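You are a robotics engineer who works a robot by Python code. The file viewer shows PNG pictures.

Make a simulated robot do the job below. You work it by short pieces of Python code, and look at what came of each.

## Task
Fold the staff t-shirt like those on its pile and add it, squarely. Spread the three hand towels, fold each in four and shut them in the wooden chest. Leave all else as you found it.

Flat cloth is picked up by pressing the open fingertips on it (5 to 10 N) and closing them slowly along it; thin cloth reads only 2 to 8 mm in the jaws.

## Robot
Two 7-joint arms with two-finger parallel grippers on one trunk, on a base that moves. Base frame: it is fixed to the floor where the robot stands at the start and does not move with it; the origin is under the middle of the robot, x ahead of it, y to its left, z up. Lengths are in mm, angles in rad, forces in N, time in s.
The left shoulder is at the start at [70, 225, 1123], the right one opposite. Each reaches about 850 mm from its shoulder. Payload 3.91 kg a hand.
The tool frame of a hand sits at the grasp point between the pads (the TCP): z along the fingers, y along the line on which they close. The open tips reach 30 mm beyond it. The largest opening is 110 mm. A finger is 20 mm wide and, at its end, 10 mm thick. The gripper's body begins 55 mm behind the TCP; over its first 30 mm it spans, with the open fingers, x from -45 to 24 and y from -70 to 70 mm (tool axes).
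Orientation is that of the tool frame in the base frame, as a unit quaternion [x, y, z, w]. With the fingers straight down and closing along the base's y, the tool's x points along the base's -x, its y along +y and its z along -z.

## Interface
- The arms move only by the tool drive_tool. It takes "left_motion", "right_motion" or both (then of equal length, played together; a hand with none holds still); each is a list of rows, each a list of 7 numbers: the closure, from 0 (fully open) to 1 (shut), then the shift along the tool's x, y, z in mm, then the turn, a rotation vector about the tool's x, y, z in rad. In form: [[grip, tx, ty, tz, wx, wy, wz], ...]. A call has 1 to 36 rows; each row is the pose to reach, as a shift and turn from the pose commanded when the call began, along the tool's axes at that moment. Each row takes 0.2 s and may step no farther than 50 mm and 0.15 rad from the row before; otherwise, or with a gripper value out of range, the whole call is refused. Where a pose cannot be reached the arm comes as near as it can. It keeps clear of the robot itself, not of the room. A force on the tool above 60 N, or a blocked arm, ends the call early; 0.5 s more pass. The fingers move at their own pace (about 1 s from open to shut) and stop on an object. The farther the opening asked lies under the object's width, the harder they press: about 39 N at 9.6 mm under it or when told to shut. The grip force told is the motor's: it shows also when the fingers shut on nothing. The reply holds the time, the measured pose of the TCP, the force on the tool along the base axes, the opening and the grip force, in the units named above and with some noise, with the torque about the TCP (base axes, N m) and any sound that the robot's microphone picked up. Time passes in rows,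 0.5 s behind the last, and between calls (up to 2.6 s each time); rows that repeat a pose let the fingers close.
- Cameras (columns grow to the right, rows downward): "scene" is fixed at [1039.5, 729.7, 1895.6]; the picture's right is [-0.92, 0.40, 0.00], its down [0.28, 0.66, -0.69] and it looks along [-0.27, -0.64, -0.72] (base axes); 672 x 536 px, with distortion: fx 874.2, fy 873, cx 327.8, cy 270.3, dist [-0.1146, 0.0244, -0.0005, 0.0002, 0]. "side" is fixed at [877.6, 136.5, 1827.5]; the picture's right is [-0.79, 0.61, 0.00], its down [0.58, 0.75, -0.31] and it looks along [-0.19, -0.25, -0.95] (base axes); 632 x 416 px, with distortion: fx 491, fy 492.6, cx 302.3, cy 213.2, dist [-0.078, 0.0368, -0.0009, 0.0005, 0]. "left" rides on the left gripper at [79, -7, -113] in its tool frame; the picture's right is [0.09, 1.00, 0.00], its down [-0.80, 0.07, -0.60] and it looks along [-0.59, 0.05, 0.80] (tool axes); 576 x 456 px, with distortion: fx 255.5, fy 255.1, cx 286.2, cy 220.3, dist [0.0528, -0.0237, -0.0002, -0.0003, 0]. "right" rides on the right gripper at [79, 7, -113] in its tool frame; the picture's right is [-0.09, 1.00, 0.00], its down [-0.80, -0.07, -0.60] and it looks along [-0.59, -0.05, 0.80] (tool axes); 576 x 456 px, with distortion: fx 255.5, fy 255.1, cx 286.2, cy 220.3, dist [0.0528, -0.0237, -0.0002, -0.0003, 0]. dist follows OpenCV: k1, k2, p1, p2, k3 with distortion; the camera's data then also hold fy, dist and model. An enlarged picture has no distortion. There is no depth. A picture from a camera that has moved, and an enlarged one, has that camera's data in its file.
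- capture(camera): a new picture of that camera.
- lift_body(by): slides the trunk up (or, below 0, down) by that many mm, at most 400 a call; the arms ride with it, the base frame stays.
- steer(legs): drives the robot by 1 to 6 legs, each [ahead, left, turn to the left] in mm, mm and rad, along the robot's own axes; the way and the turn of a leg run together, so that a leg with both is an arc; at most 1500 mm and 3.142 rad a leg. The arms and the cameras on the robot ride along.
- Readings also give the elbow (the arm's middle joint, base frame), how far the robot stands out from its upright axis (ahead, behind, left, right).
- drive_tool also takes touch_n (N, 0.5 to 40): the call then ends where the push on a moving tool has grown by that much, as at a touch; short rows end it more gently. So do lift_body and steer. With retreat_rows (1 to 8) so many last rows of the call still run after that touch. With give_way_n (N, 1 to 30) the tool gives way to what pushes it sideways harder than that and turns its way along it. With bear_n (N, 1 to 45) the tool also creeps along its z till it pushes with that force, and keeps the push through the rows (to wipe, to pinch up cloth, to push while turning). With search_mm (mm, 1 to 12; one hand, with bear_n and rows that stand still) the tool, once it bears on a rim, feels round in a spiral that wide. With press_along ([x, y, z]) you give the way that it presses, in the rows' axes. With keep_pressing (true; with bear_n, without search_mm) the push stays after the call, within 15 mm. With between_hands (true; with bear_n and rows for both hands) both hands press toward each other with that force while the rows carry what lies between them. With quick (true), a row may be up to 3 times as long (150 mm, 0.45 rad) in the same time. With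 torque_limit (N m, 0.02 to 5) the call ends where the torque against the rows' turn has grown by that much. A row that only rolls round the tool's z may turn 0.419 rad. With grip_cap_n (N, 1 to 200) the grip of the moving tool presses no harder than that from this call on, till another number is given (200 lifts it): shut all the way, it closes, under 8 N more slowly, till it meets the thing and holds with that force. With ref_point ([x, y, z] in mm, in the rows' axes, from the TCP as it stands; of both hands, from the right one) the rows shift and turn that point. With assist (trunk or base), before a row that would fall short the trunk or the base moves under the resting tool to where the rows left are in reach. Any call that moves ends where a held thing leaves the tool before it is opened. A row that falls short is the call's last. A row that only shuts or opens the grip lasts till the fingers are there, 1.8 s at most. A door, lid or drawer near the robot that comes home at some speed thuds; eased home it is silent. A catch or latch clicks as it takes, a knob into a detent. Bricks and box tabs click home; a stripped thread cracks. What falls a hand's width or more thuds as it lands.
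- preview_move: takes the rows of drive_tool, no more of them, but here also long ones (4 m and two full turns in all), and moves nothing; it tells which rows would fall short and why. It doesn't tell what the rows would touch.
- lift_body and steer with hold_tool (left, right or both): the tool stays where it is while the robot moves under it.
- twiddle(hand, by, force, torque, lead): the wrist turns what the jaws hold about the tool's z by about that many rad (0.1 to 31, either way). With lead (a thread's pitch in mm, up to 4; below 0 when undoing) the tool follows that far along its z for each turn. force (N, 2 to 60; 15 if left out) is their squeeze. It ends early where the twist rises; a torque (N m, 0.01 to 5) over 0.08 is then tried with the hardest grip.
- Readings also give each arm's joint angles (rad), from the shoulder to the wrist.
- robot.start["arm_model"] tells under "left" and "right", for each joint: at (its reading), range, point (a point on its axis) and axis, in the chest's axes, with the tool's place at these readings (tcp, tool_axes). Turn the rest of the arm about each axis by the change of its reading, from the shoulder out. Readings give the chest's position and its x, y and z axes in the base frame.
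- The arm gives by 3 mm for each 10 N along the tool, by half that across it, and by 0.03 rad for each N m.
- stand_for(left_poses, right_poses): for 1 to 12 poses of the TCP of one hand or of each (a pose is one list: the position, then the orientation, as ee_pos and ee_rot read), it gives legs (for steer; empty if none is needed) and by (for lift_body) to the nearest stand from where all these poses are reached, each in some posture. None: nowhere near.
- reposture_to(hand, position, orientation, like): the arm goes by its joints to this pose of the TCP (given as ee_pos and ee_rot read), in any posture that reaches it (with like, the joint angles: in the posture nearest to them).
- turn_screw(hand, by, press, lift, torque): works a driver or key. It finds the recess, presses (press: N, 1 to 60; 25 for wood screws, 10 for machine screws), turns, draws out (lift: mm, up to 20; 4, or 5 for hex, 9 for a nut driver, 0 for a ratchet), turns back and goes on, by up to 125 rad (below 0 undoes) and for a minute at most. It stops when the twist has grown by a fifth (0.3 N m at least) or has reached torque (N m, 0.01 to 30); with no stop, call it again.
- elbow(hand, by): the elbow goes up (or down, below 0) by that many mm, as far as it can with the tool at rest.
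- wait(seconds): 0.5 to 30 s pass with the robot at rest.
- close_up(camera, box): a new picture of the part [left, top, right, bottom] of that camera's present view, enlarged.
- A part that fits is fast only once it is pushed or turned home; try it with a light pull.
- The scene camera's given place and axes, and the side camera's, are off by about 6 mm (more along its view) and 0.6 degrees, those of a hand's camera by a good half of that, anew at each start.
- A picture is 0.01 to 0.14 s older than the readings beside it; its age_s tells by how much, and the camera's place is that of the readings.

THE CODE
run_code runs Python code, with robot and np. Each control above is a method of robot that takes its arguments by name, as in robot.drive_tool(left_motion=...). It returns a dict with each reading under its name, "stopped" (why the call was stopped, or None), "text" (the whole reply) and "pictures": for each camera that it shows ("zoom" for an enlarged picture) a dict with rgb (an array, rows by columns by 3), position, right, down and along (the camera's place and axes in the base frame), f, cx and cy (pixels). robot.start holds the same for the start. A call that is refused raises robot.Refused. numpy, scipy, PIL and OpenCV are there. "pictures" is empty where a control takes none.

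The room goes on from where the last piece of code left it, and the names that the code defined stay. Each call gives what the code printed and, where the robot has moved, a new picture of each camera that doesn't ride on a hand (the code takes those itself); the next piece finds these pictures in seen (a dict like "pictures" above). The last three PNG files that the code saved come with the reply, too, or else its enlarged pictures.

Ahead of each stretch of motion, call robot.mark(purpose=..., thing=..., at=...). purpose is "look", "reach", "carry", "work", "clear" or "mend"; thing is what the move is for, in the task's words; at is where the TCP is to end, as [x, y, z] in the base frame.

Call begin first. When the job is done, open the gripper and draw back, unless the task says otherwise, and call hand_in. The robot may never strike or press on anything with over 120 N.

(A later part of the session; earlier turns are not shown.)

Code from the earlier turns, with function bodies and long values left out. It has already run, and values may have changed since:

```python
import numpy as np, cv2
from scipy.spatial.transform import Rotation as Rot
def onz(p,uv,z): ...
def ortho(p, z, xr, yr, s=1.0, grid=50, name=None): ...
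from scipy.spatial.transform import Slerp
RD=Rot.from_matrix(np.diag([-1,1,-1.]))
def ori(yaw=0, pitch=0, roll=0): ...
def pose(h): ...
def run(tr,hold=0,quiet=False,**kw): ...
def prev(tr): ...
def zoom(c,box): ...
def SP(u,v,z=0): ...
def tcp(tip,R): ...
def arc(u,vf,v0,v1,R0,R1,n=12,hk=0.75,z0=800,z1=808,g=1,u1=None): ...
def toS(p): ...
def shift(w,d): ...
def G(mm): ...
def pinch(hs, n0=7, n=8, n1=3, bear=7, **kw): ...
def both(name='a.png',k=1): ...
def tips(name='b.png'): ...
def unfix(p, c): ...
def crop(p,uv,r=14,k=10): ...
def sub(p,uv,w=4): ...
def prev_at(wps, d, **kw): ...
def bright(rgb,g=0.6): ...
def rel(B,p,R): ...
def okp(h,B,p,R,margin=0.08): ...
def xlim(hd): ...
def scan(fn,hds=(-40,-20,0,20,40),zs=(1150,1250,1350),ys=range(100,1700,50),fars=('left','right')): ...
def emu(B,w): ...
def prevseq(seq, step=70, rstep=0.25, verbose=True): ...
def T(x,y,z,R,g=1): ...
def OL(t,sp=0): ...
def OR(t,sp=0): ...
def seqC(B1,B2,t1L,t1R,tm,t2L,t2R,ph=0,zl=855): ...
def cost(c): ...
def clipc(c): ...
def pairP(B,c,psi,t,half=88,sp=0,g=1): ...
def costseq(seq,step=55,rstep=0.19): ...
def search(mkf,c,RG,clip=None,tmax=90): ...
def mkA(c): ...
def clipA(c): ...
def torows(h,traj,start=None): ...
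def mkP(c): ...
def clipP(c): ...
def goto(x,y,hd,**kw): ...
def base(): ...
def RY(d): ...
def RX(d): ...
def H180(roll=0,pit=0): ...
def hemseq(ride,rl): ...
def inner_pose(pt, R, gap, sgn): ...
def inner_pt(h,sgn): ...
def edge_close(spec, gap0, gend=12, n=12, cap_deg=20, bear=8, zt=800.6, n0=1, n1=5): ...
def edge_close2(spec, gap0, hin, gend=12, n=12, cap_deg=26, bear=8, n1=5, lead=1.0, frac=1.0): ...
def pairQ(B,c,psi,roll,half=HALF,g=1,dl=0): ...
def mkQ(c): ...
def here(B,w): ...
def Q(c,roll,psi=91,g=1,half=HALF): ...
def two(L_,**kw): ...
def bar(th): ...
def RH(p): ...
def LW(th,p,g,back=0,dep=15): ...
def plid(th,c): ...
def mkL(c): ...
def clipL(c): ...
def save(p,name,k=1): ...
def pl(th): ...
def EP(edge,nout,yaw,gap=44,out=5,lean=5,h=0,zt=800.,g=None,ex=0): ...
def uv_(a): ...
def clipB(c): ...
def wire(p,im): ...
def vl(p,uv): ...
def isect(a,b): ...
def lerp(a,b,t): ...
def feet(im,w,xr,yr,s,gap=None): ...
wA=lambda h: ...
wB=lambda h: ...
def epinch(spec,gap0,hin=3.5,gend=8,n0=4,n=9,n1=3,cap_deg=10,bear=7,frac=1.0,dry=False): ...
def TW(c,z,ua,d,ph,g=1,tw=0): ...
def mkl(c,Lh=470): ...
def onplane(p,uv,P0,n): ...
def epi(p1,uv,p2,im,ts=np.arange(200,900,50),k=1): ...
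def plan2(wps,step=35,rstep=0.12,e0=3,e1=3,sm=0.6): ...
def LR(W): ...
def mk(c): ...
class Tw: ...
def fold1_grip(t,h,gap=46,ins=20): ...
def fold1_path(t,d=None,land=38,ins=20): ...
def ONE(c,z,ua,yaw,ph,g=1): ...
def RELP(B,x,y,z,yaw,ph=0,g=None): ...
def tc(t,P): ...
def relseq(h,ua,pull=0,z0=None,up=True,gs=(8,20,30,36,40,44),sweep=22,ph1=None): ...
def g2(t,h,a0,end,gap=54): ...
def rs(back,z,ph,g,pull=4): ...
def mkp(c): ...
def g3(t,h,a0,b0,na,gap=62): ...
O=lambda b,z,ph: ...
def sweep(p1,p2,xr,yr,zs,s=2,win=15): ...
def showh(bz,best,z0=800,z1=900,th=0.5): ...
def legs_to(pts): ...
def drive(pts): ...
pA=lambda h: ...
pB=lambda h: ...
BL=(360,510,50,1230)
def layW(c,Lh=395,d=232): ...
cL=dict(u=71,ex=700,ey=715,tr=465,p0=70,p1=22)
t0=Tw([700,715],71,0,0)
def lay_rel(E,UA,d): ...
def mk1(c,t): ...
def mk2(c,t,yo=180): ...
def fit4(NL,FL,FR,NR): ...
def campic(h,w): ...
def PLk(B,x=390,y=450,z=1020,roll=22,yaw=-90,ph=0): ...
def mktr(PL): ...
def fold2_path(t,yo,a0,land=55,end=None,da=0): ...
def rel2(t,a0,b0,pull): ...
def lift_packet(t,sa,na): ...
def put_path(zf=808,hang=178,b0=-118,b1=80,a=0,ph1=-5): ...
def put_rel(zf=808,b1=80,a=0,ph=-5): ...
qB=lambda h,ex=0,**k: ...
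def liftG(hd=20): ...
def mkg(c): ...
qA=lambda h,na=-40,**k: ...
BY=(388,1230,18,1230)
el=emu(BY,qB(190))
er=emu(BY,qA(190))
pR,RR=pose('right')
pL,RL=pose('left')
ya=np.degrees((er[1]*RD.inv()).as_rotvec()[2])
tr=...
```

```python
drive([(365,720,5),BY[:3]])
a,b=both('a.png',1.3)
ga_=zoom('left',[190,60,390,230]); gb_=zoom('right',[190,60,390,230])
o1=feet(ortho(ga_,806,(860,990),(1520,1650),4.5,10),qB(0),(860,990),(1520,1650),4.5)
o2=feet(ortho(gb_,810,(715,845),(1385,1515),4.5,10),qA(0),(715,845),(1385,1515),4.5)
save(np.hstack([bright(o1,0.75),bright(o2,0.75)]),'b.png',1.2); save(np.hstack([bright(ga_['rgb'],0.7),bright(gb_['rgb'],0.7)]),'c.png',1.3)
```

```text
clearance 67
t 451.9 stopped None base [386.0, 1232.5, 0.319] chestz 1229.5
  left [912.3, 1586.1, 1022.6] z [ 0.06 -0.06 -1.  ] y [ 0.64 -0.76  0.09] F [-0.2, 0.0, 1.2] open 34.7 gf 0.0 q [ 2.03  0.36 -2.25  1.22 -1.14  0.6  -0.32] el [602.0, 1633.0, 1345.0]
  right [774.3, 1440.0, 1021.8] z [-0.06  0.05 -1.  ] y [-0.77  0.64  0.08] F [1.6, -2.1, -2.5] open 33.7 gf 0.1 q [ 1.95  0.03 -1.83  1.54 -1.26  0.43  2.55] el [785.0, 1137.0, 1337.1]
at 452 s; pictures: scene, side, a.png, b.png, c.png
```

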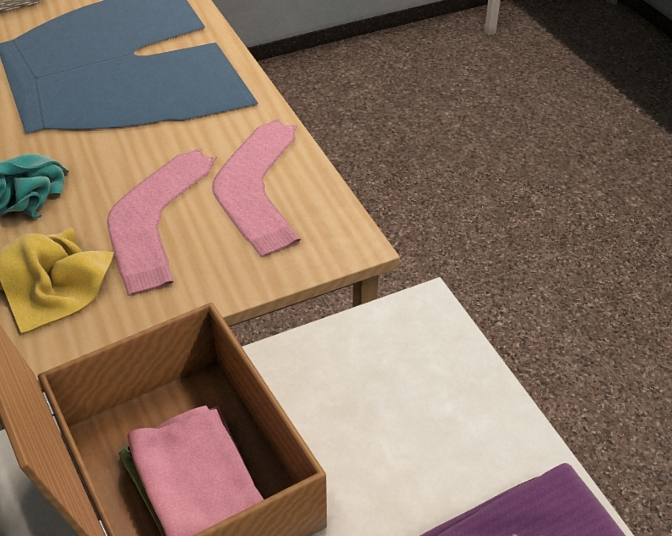

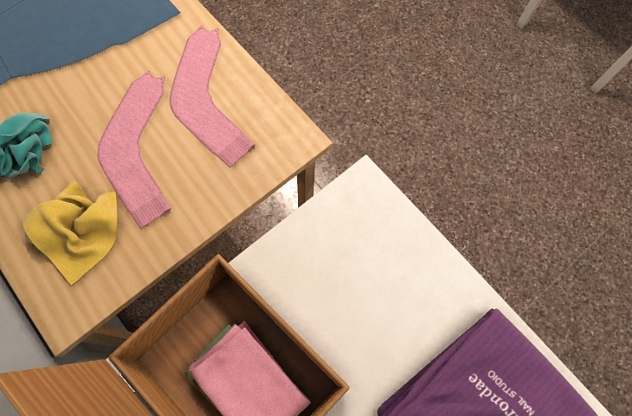

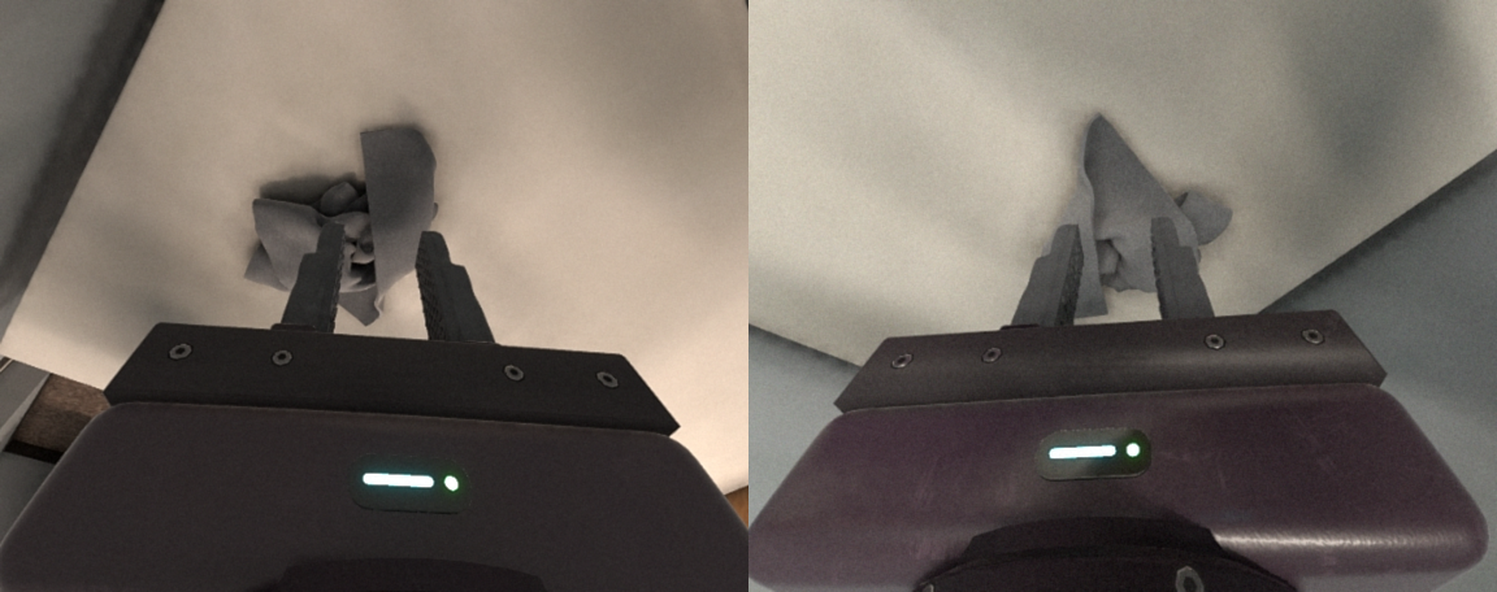

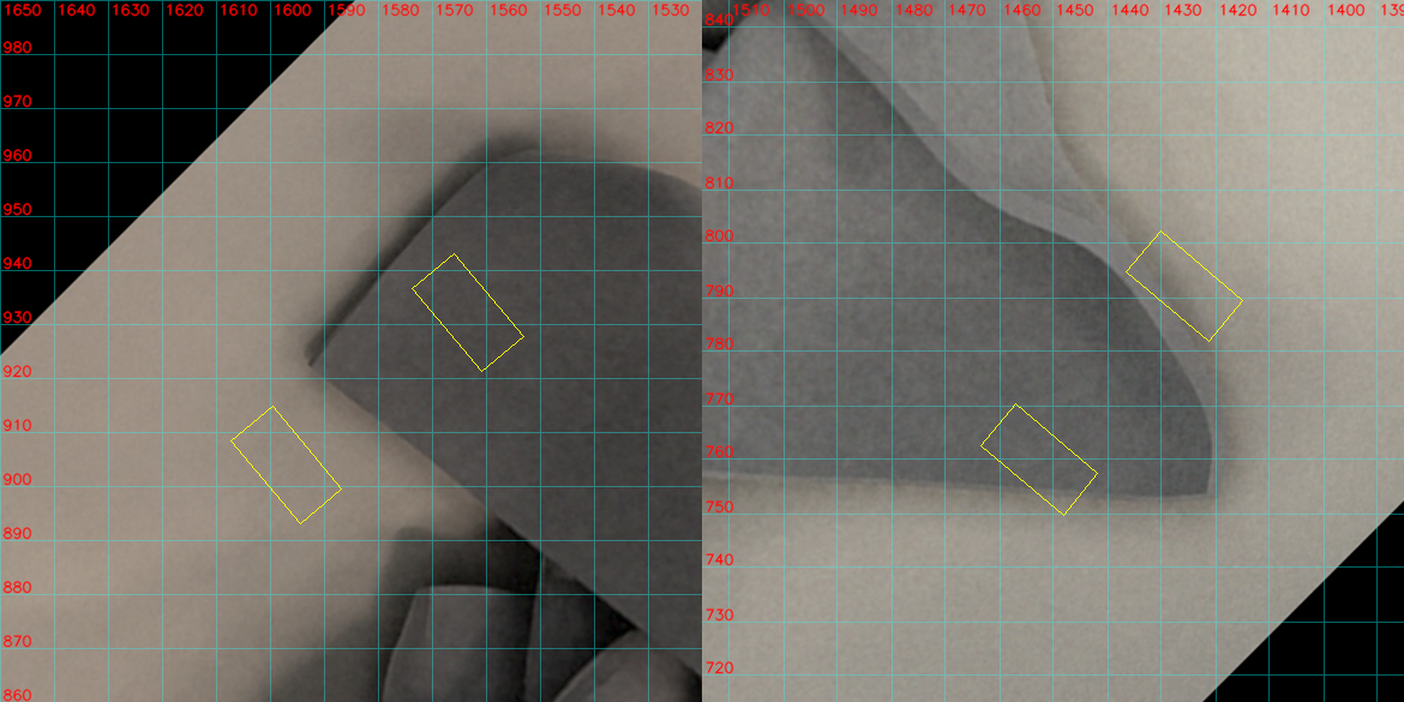

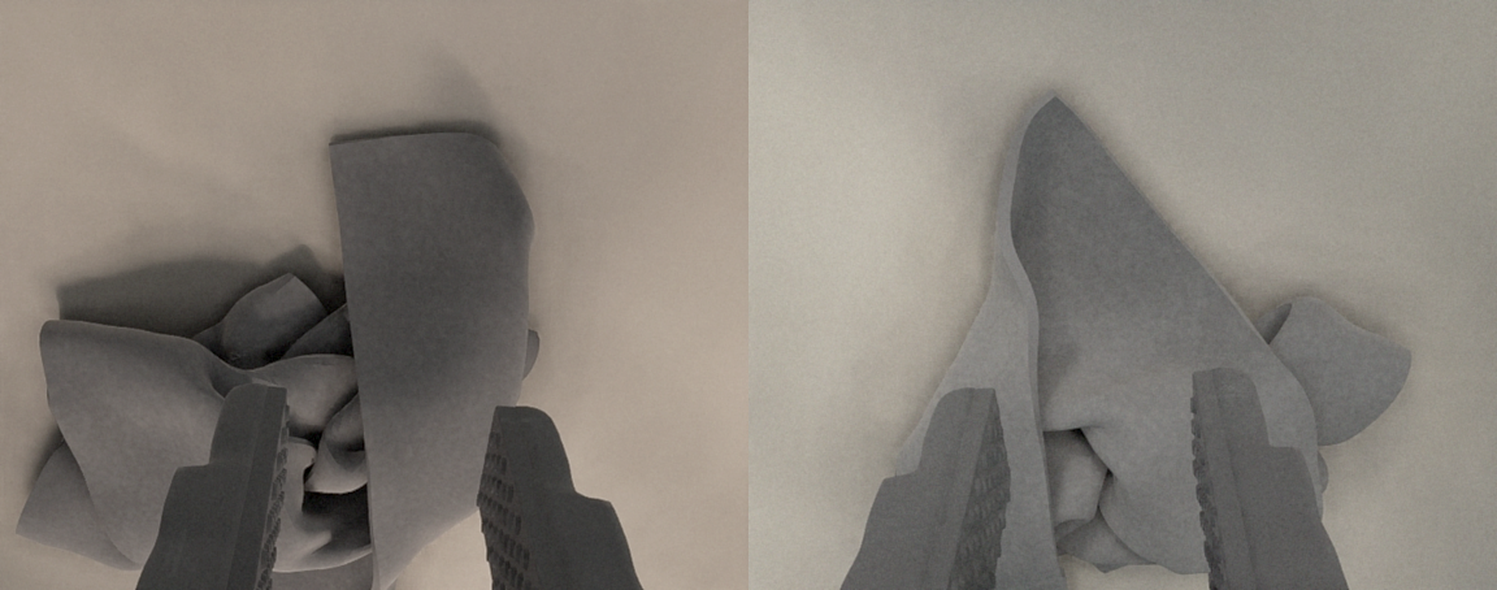

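```python
qB=lambda h,ex=0,**k:EP([913.5,1583],uv_(138),-132,gap=33,out=5,h=h,ex=ex,**k)
qA=lambda h,na=-40,**k:EP([785.5,1430],uv_(na),na+90,gap=39,out=8,h=h,**k)
tr=plan2({'left':[qB(45),qB(4)],'right':[qA(45),qA(4)]},step=[40,18],e0=1,e1=2)
if 'every row' in prev(tr)['text']:
    r=run(tr); x1,x2=tips('a.png'); save(np.hstack([bright(x1['rgb'],0.7),bright(x2['rgb'],0.7)]),'a.png',1.3)
    epinch({'left':1,'right':1},{'left':33,'right':39},dry=True)
```

```text
8 rows: every row is in reach
t 453.9 stopped None base [386.0, 1232.8, 0.319] chestz 1228.2
  left [920.2, 1578.6, 834.9] z [ 0.06 -0.06 -1.  ] y [ 0.74 -0.67  0.09] F [0.1, -0.2, 1.6] open 34.7 gf 0.0 q [ 1.6   0.29 -2.18  1.   -0.96  0.35 -0.23] el [636.0, 1624.0, 1225.0]
  right [778.0, 1437.7, 835.8] z [-0.06  0.05 -1.  ] y [-0.76  0.64  0.08] F [2.1, -0.9, -1.5] open 38.4 gf 0.0 q [ 1.62 -0.05 -2.07  1.39 -1.01  0.18  2.5 ] el [795.0, 1164.0, 1232.0]
  > left joints allow a turn about the tool's z of: [2.967, -3.665]
  > right joints allow a turn about the tool's z of: [0.698, -5.934]
every row is in reach
at 454 s; pictures: scene, side, a.png
```

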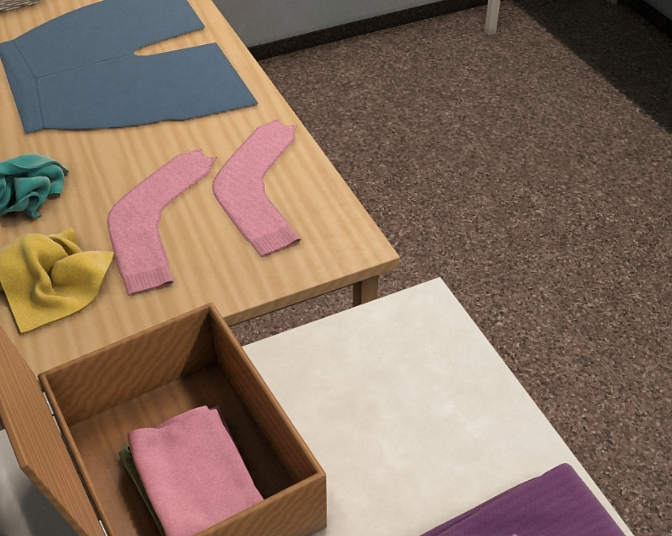

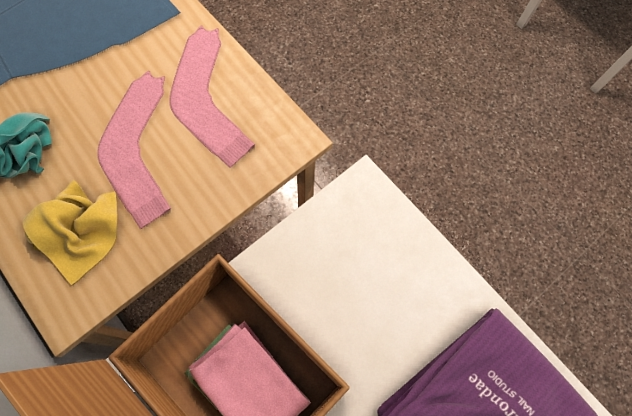

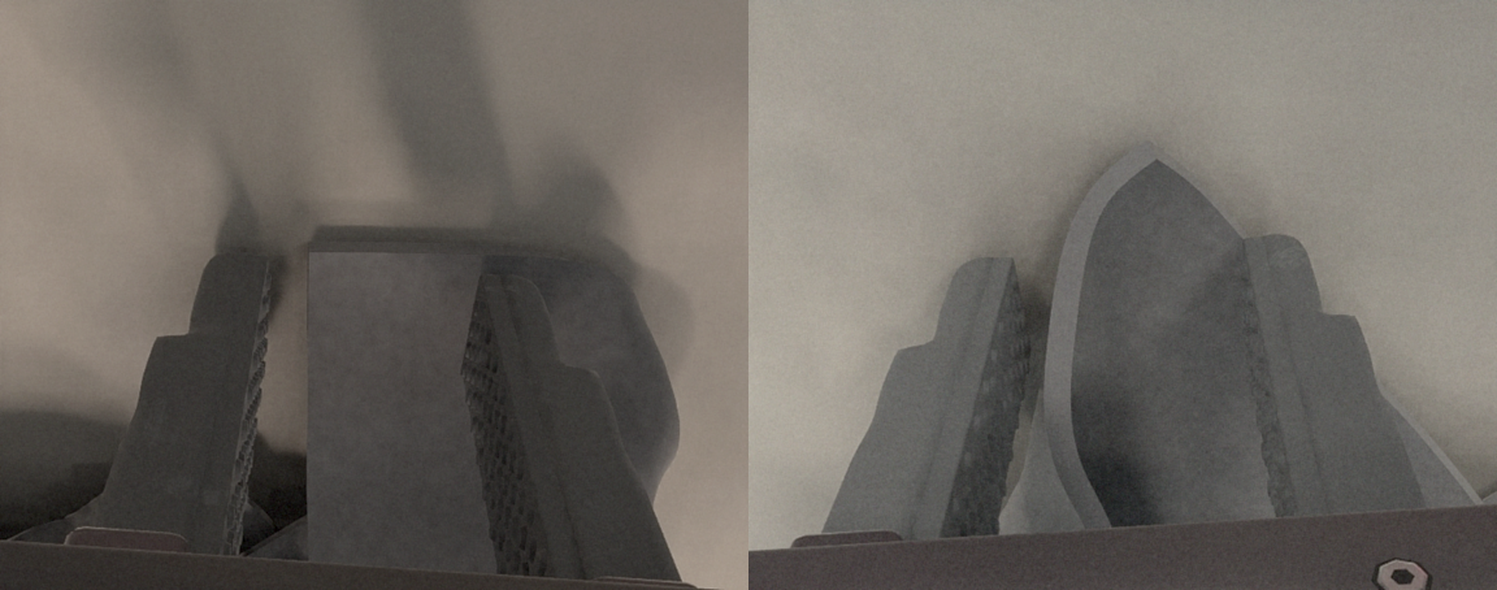

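```python
robot.mark(purpose='work',thing='grey hand towel',at=[768,1446,830])
r=epinch({'left':1,'right':1},{'left':34,'right':39},n0=4,n=7,n1=4); x1,x2=tips('a.png'); save(np.hstack([bright(x1['rgb'],0.7),bright(x2['rgb'],0.7)]),'a.png',1.3)
```

```text
t 457.4 stopped None base [386.0, 1232.8, 0.319] chestz 1228.3
  left [928.3, 1571.5, 831.6] z [ 0.13 -0.12 -0.98] y [ 0.73 -0.66  0.18] F [-2.3, 0.7, 8.0] open 5.4 gf 5.9 q [ 1.57  0.33 -2.14  1.02 -0.89  0.33 -0.23] el [629.0, 1634.0, 1218.0]
  right [769.5, 1446.0, 832.3] z [-0.13  0.12 -0.98] y [-0.75  0.63  0.18] F [5.2, -0.9, 5.8] open 3.1 gf 34.3 q [ 1.58 -0.02 -2.05  1.38 -0.96  0.2   2.46] el [799.0, 1155.0, 1221.0]
  > left joints allow a turn about the tool's z of: [2.967, -3.84]
  > right joints allow a turn about the tool's z of: [0.873, -5.934]
at 457 s; pictures: scene, side, a.png
```

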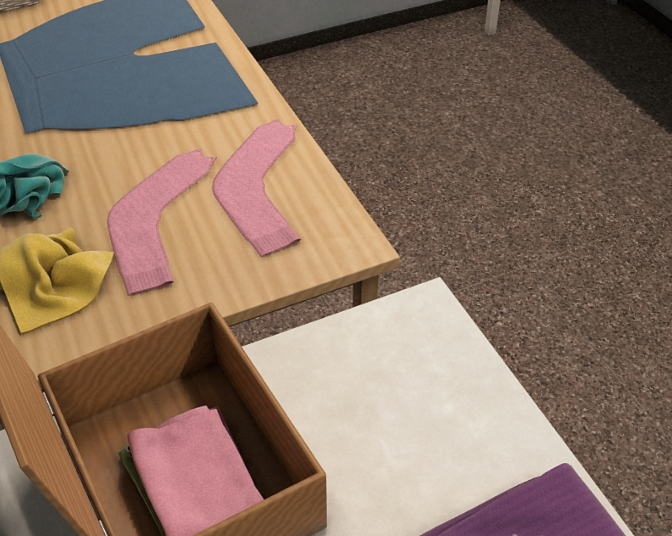

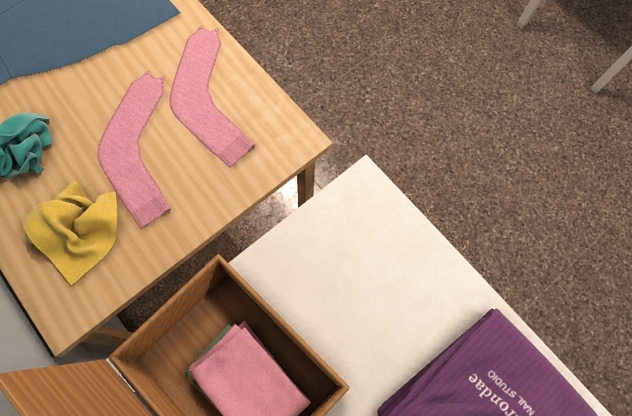

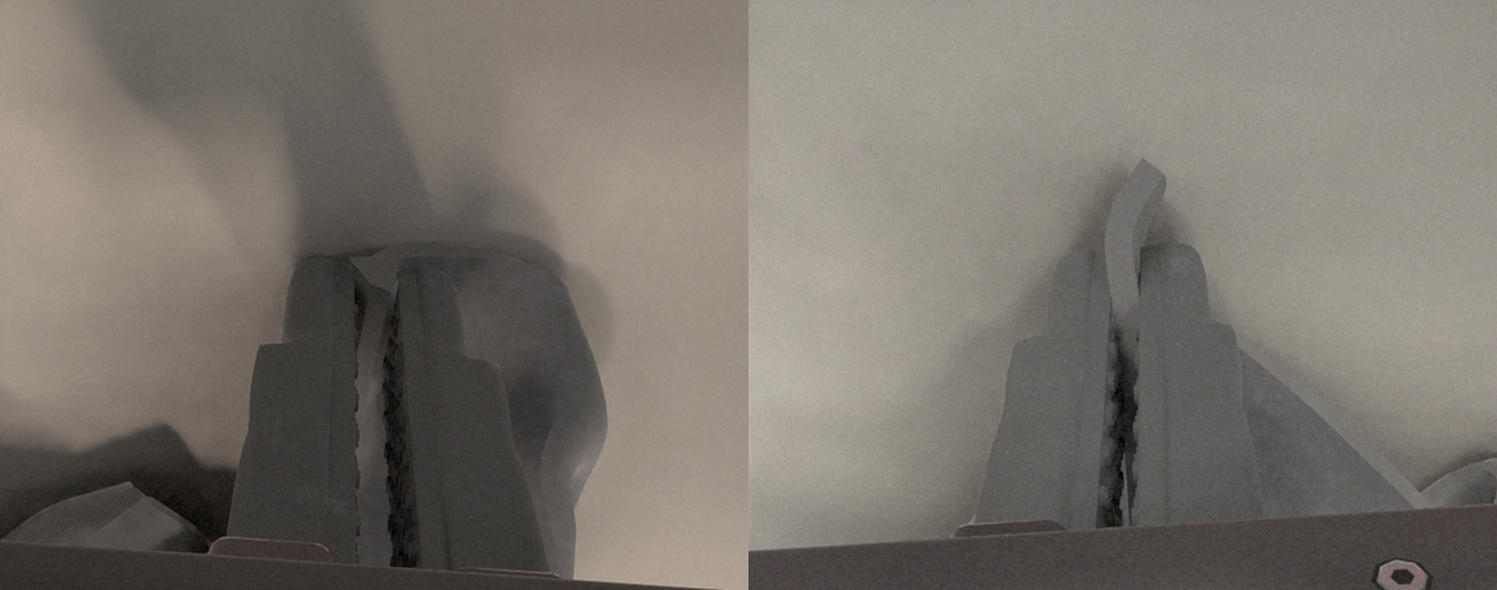

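```python
pL,RL=pose('left'); pR,RR=pose('right')
W=[((pL+[-2,0,20],RL,1),(pR+[2,0,20],RR,1)),TW([848,1512],900,-37,212,0),TW([855,1500],1030,-14,226,18),TW([865,1490],1160,19,229,42),TW([872,1485],1262,39,229,62)]
tr=plan2(LR(W),step=[14,30,40,40,40],e0=3,e1=3)
if 'every row' in prev(tr)['text']:
    robot.mark(purpose='carry',thing='grey hand towel',at=[800,680,845])
    r=run(tr); a,b=both('a.png',1.3); x1,x2=tips('b.png')
```

```text
22 rows: every row is in reach
t 460.1 stopped stopped in row 12 (left hand): the arm was blocked (forearm on something outside); the commanded pose is now the measured one base [385.9, 1232.7, 0.319] chestz 1229.2
  left [877.2, 1608.1, 1040.8] z [ 0.26 -0.07 -0.96] y [ 0.92 -0.28  0.27] F [-1.2, -1.0, 0.8] open 5.4 gf 4.6 q [ 1.98  0.73 -1.96  1.57 -1.19  0.23  0.25] el [529.0, 1712.0, 1317.0]
  right [815.2, 1397.6, 1041.0] z [ 0.26 -0.07 -0.96] y [-0.93  0.27 -0.27] F [0.2, -0.6, -1.9] open 3.1 gf 33.5 q [ 2.21 -0.04 -2.02  1.69 -1.22  0.37  2.25] el [746.0, 1143.0, 1401.0]
  > left joints allow a turn about the tool's z of: [3.491, -2.793]
  > right joints allow a turn about the tool's z of: [0.698, -2.618]
  > the left forearm leant on something, up to 28 N
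  > stops so far: 1
  > stopped in row 12 (left hand): the arm was blocked (forearm on something outside); the commanded pose is now the measured one
at 461 s; pictures: scene, side, a.png, b.png
```

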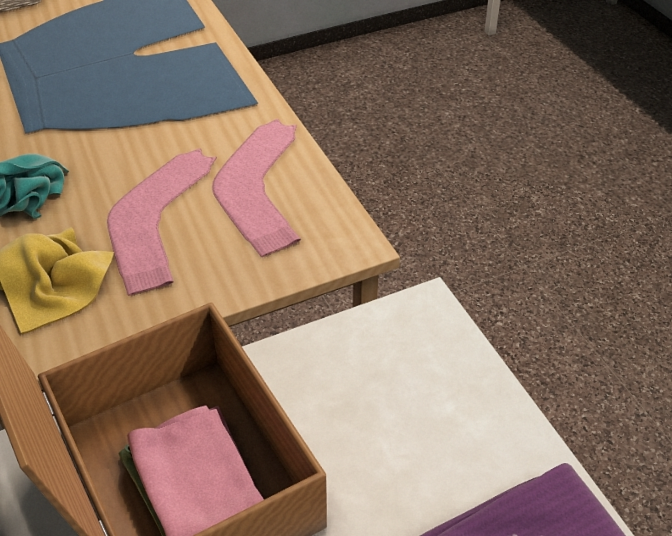

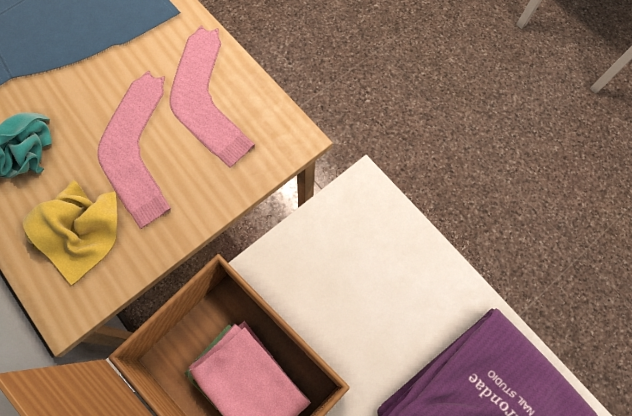

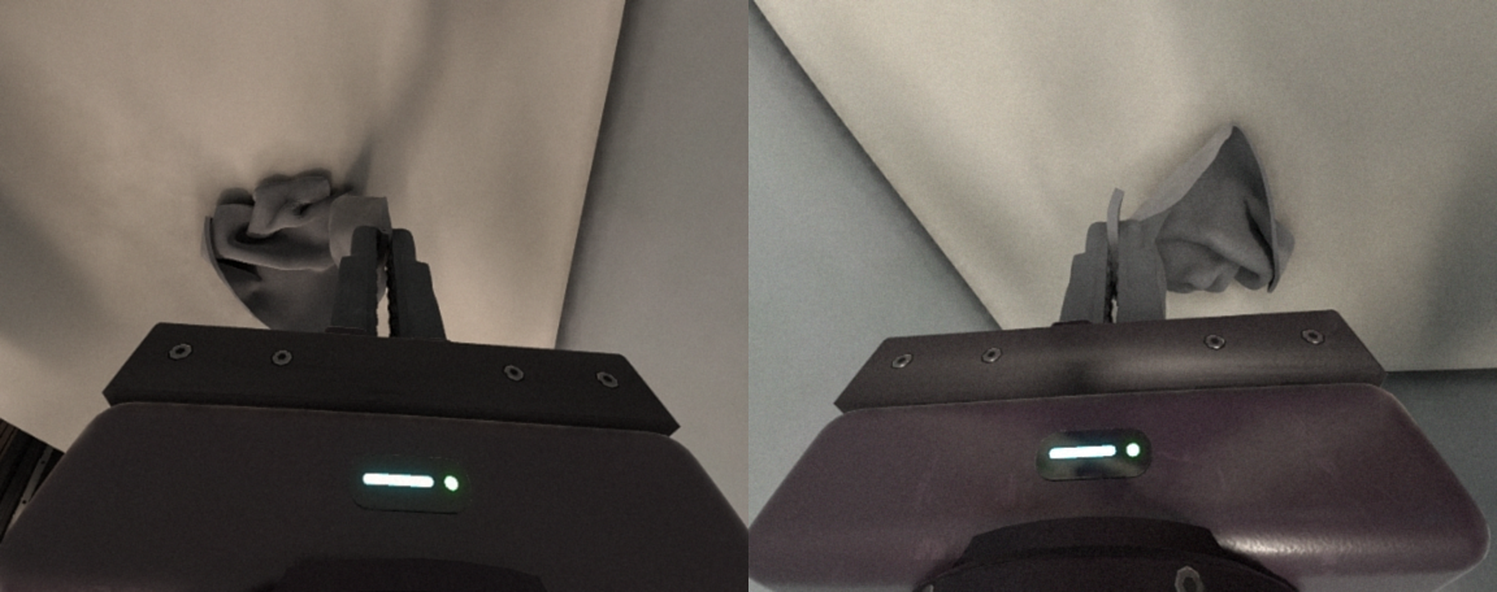

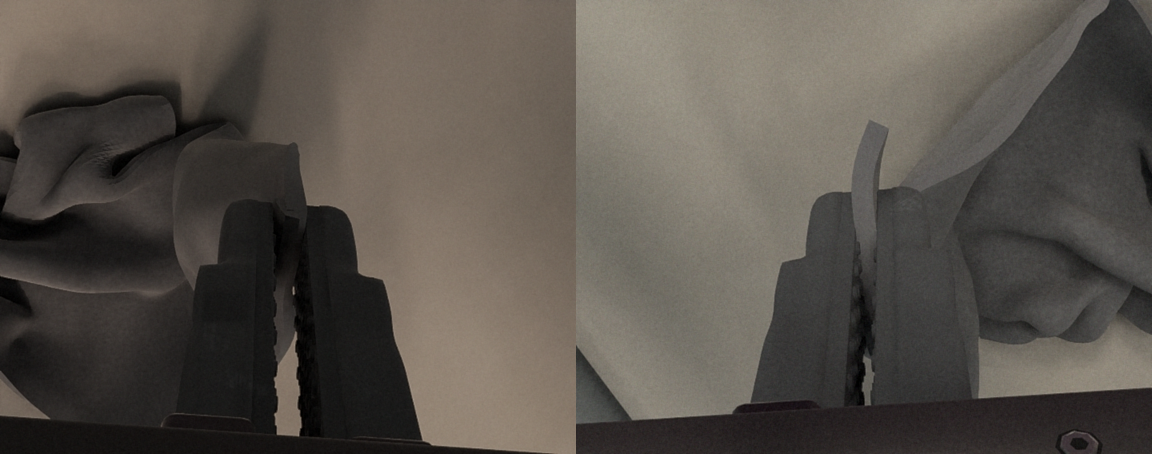

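```python
robot.mark(purpose='mend',thing='grey hand towel',at=[638,876,1041])
for pts in([BL[:3]],[(335,505,50)],[(340,860,30),BL[:3]]): print(legs_to(pts)[1])
```

```text
53.818564463025325
69.82134231112087
53.818564463025325
at 461 s; pictures: none, as the robot has not moved
```

```python
drive([BL[:3]])
a,b=both('a.png',1.3)
W=layW(cL,Lh=392,d=229)
print(costseq([(base(),)+w for w in W]))
Wup=[TW([640,985],1150,40,229,36),TW([720,1040],1260,60,229,58),W[0]]
tr=plan2(LR(Wup),step=38,e0=2,e1=5); prev(tr)
```

```text
clearance 54
t 464.8 stopped None base [361.3, 508.7, 0.872] chestz 1229.2
  left [581.7, 1089.4, 1041.1] z [ 0.26  0.08 -0.96] y [0.93 0.25 0.27] F [-1.2, -1.4, 0.9] open 5.4 gf 4.5 q [ 1.98  0.73 -1.96  1.57 -1.19  0.23  0.25] el [231.0, 996.0, 1317.0]
  right [639.3, 878.0, 1041.3] z [ 0.26  0.08 -0.96] y [-0.93 -0.26 -0.27] F [0.5, 1.1, -0.4] open 3.1 gf 33.5 q [ 2.21 -0.04 -2.02  1.69 -1.22  0.37  2.25] el [715.0, 626.0, 1400.0]
  > the left forearm leant on something, up to 6 N
  > stops so far: 1
0
18 rows: every row is in reach
at 465 s; pictures: scene, side, a.png
```

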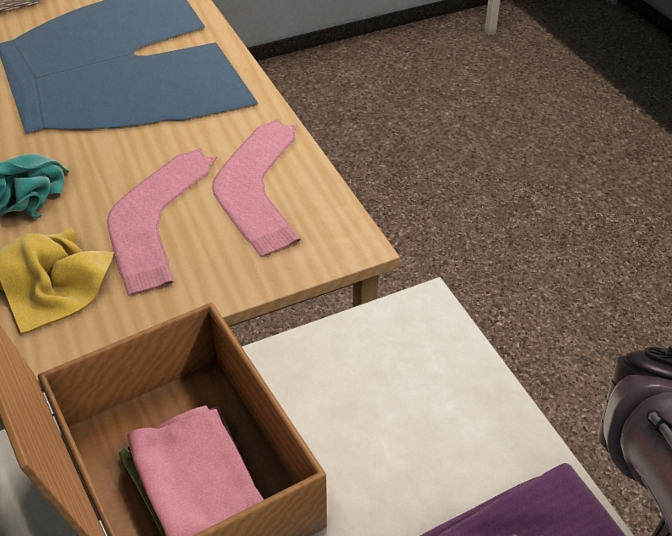

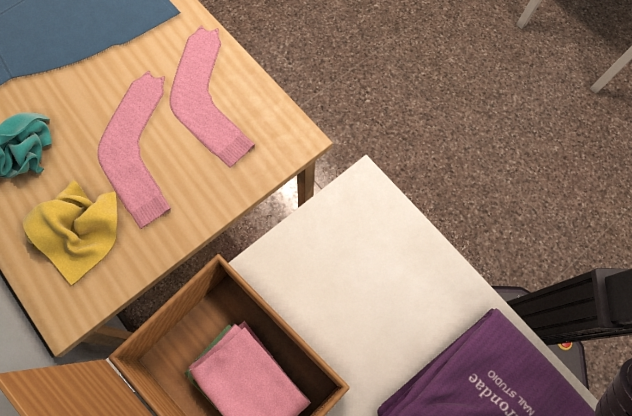

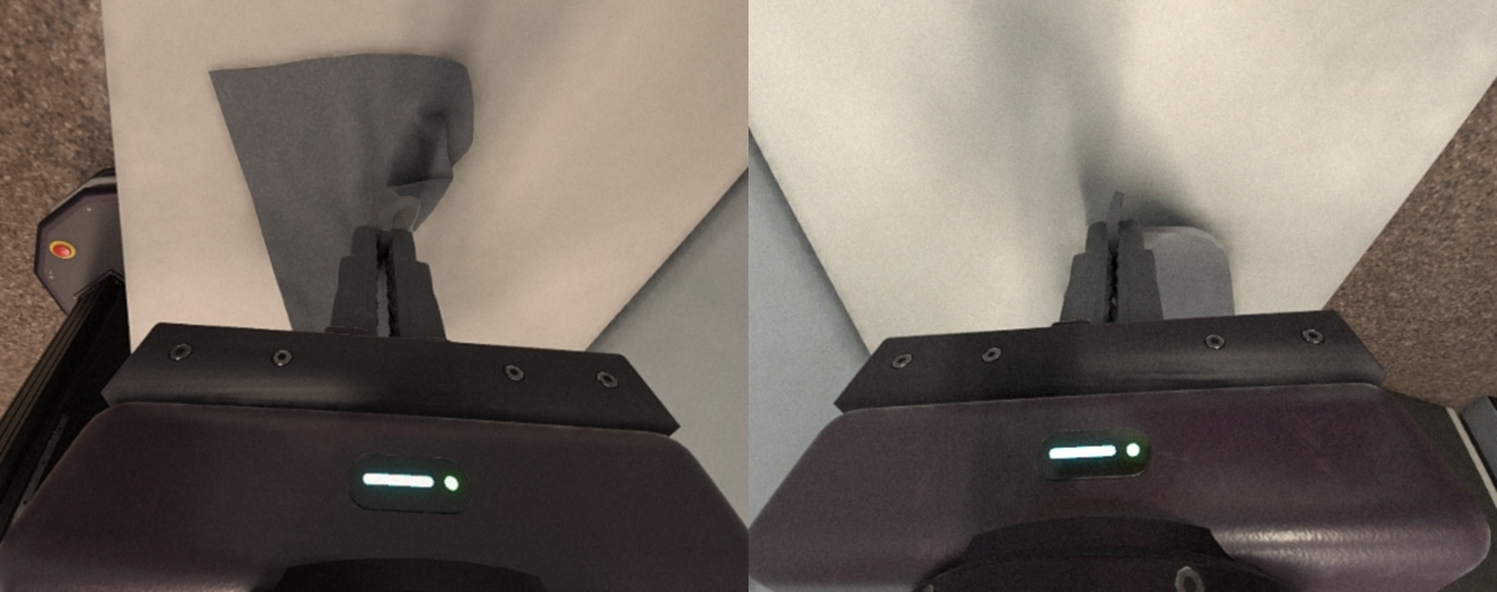

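```python
robot.mark(purpose='carry',thing='grey hand towel',at=[800,680,845])
r=run(tr,grip_cap_n=30); a,b=both('a.png',1.3); x1,x2=tips('b.png')
```

```text
t 470.1 stopped None base [359.9, 512.4, 0.879] chestz 1229.0
  left [733.1, 1166.2, 1229.7] z [ 0.31  0.89 -0.34] y [0.11 0.32 0.94] F [0.1, -1.6, -0.5] open 3.7 gf 35.1 q [ 2.15  0.21 -2.08  1.27 -1.13 -0.56  1.35] el [362.0, 934.0, 1383.0]
  right [949.3, 1092.7, 1230.3] z [ 0.3   0.89 -0.34] y [-0.11 -0.32 -0.94] F [-0.1, 1.1, -4.0] open 3.1 gf 33.6 q [ 2.02  0.32 -2.14  1.04 -0.3  -0.02  0.63] el [810.0, 572.0, 1346.0]
  > left joints allow a turn about the tool's z of: [4.538, -5.236]
  > right joints allow a turn about the tool's z of: [4.887, -4.014]
  > stops so far: 1
at 471 s; pictures: scene, side, a.png, b.png
```

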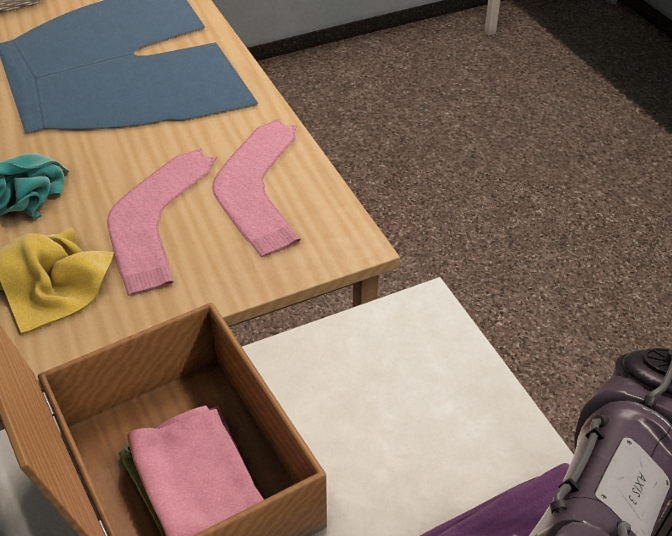

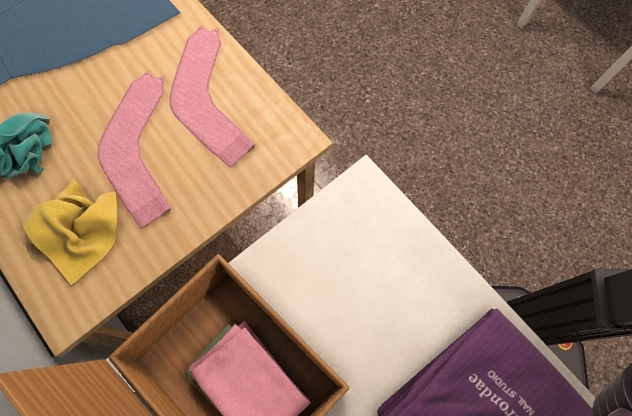

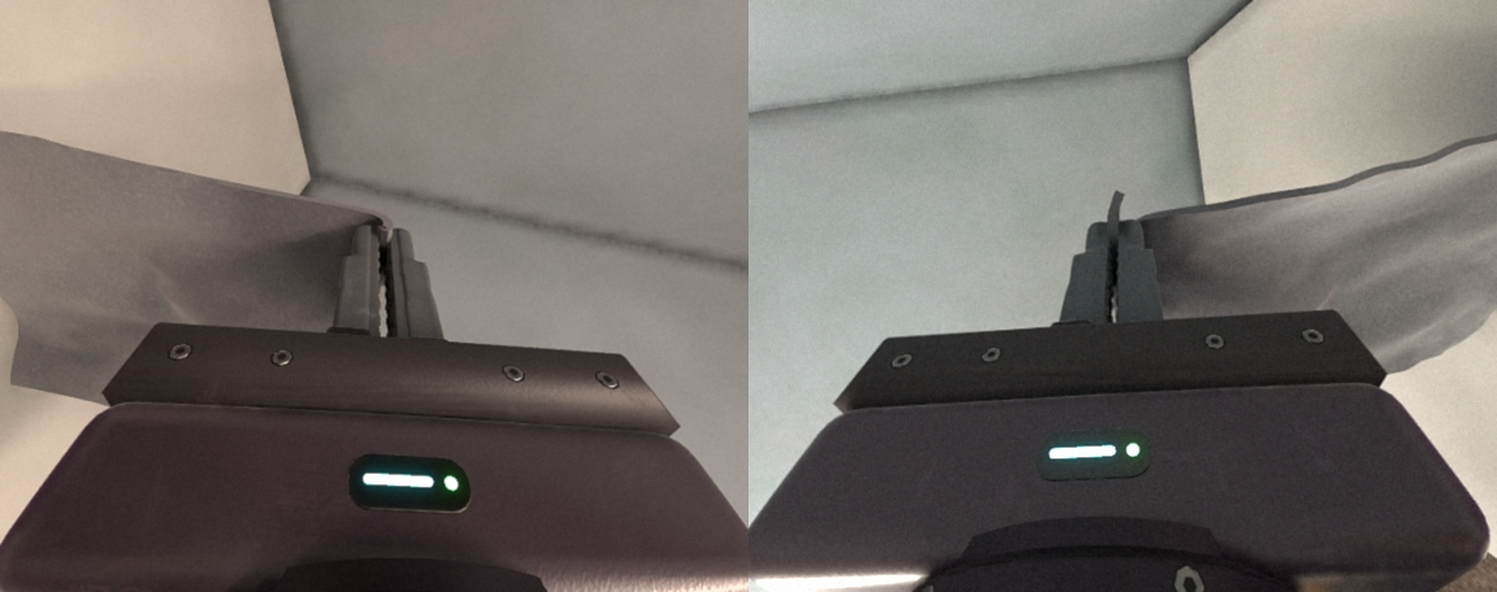

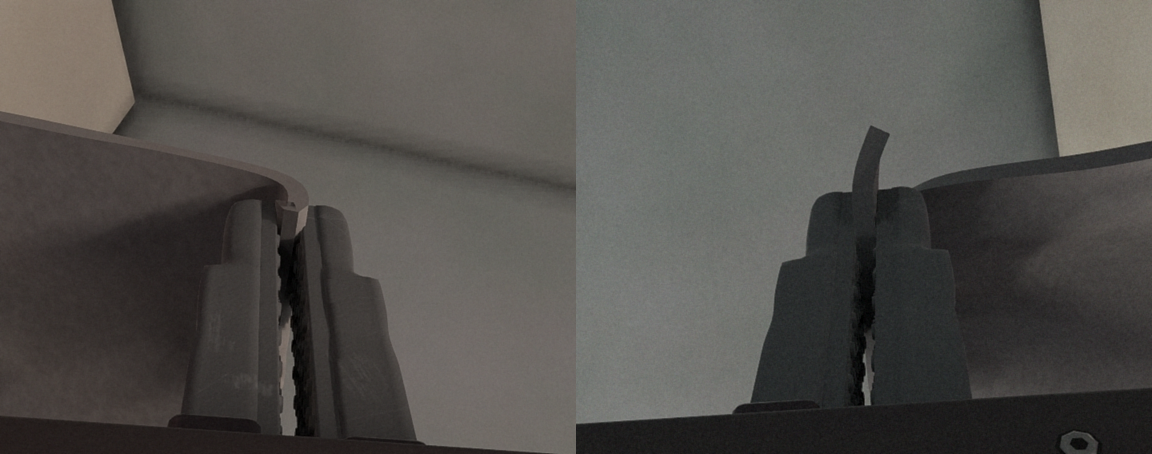

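```python
robot.mark(purpose='work',thing='grey hand towel',at=[800,670,845])
cL2=dict(cL); W=layW(cL2,Lh=392,d=229)
tr=plan2(LR(W[1:]),step=[36,36,32,18],e0=2,e1=2)
if 'every row' in prev(tr)['text']:
    r=run(tr); a,b=both('a.png',1.3); tips('b.png')
```

```text
21 rows: every row is in reach
t 476.4 stopped None base [359.9, 512.3, 0.879] chestz 1228.6
  left [589.0, 741.1, 846.0] z [ 0.12  0.35 -0.93] y [0.3  0.88 0.37] F [-0.9, -1.6, 0.5] open 3.7 gf 34.4 q [ 1.73 -0.26 -2.14  1.92 -1.25 -0.28  2.53] el [488.0, 866.0, 1264.0]
  right [805.8, 667.8, 844.3] z [ 0.13  0.35 -0.93] y [-0.3  -0.88 -0.37] F [2.0, 0.5, -1.9] open 3.1 gf 33.6 q [ 1.58  1.24 -2.14  2.18 -0.72 -0.47  0.36] el [865.0, 329.0, 1220.0]
  > left joints allow a turn about the tool's z of: [0.873, -0.524]
  > right joints allow a turn about the tool's z of: [2.618, -3.316]
  > stops so far: 1
at 476 s; pictures: scene, side, a.png, b.png
```

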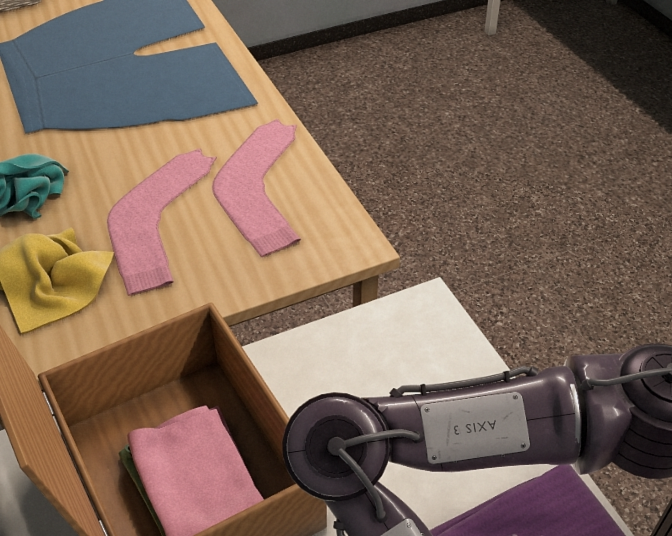

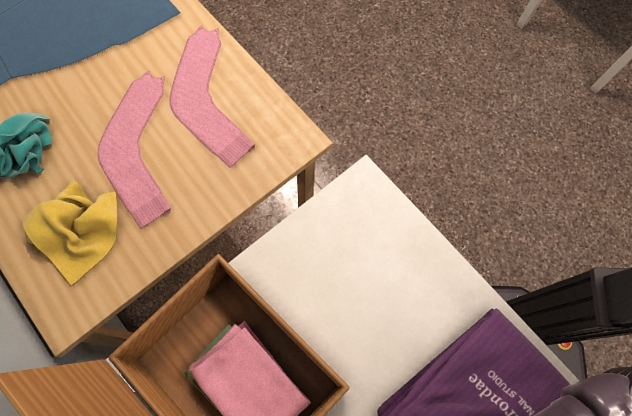

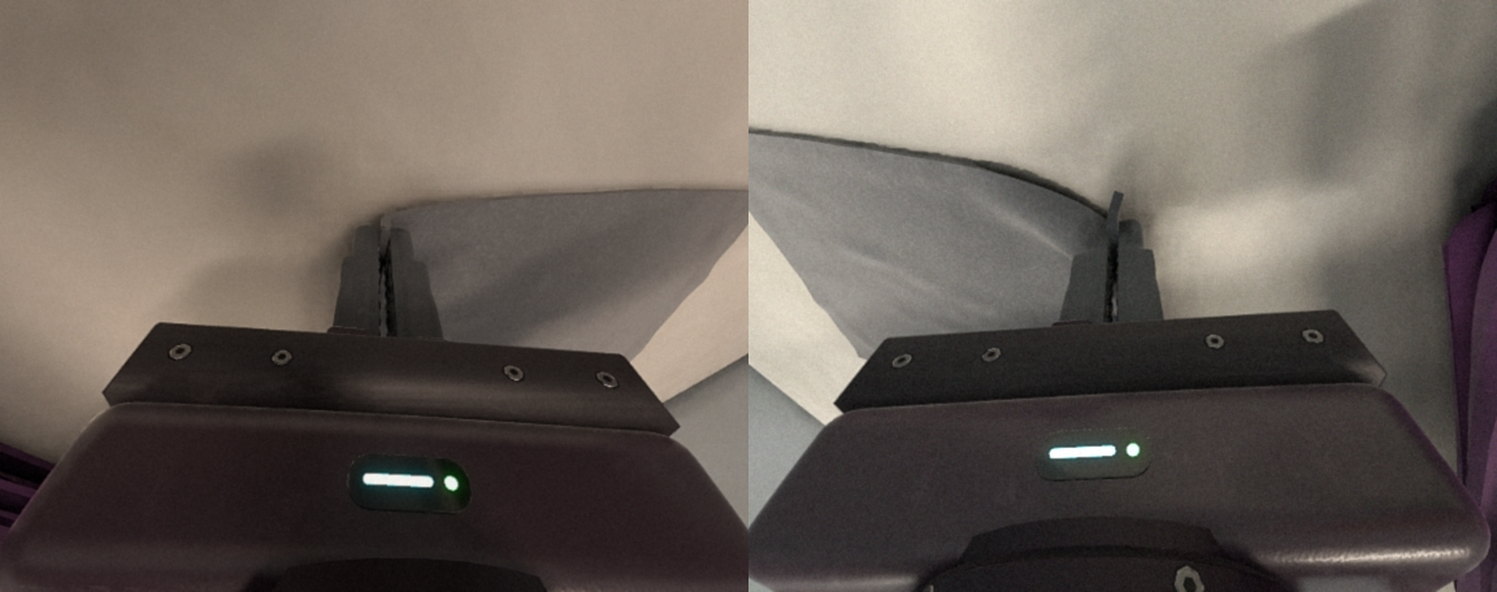

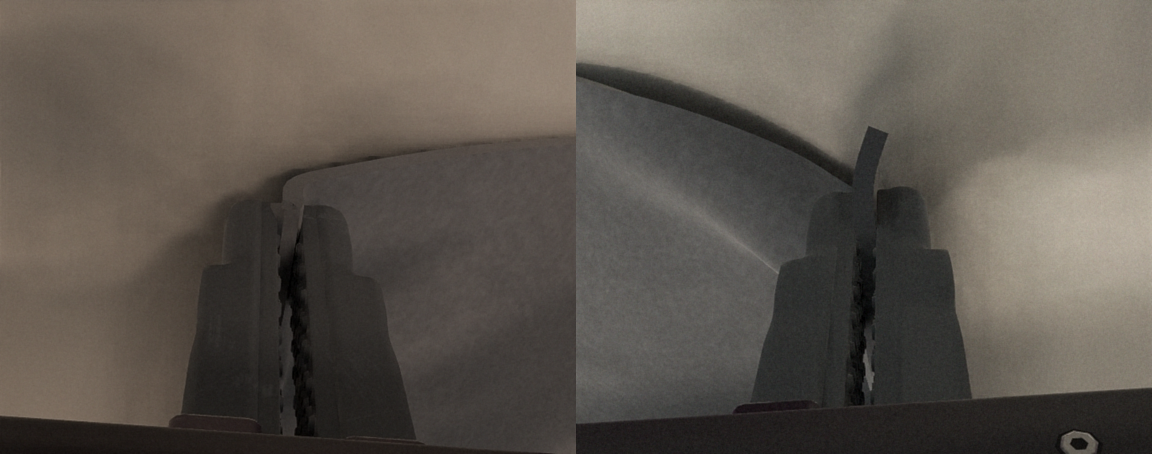

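```python
print(tc(t0,onz(a,np.array([[748,190],[600,191],[500,197],[430,204]])/1.3,804)),tc(t0,onz(b,np.array([[0,131],[150,151],[270,176],[330,203]])/1.3,804)))
robot.mark(purpose='clear',thing='grey hand towel',at=[810,685,995])
E2=np.array([700,715])+t0.f*6
seq=[TW(E2,815,71,241,22,1)]+lay_rel(E2,71,241)
tr=LR(seq)
if 'every row' in prev(tr)['text']:
    r=run(tr,grip_cap_n=200); a,b=both('a.png',1.3)
    xr=(480,1020); yr=(580,1200)
    save(np.hstack([ortho(a,804,xr,yr,1.2,50),ortho(b,804,xr,yr,1.2,50)]),'b.png')
```

```text
[[-115.2  349.2]
 [-124.8  161.3]
 [-126.2   79.5]
 [-125.3   33.6]] [[164.4 291.4]
 [153.1 143.8]
 [142.4  61.1]
 [129.9  27.1]]
8 rows: every row is in reach
t 479.2 stopped None base [359.9, 512.3, 0.879] chestz 1229.0
  left [594.1, 761.5, 995.2] z [ 0. -0. -1.] y [ 0.33  0.94 -0.  ] F [0.4, -1.9, 0.6] open 44.2 gf 0.0 q [ 2.01  0.18 -1.85  2.04 -1.2   0.3   2.22] el [382.0, 941.0, 1351.0]
  right [822.5, 684.4, 996.0] z [-0.  0. -1.] y [-0.32 -0.95 -0.  ] F [3.2, 0.8, -2.6] open 44.2 gf 0.0 q [ 2.05  0.95 -2.05  2.03 -1.38  0.21  0.66] el [867.0, 401.0, 1309.0]
  > left joints allow a turn about the tool's z of: [5.585, -0.873]
  > right joints allow a turn about the tool's z of: [2.269, -3.665]
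  > stops so far: 1
at 479 s; pictures: scene, side, a.png, b.png
```

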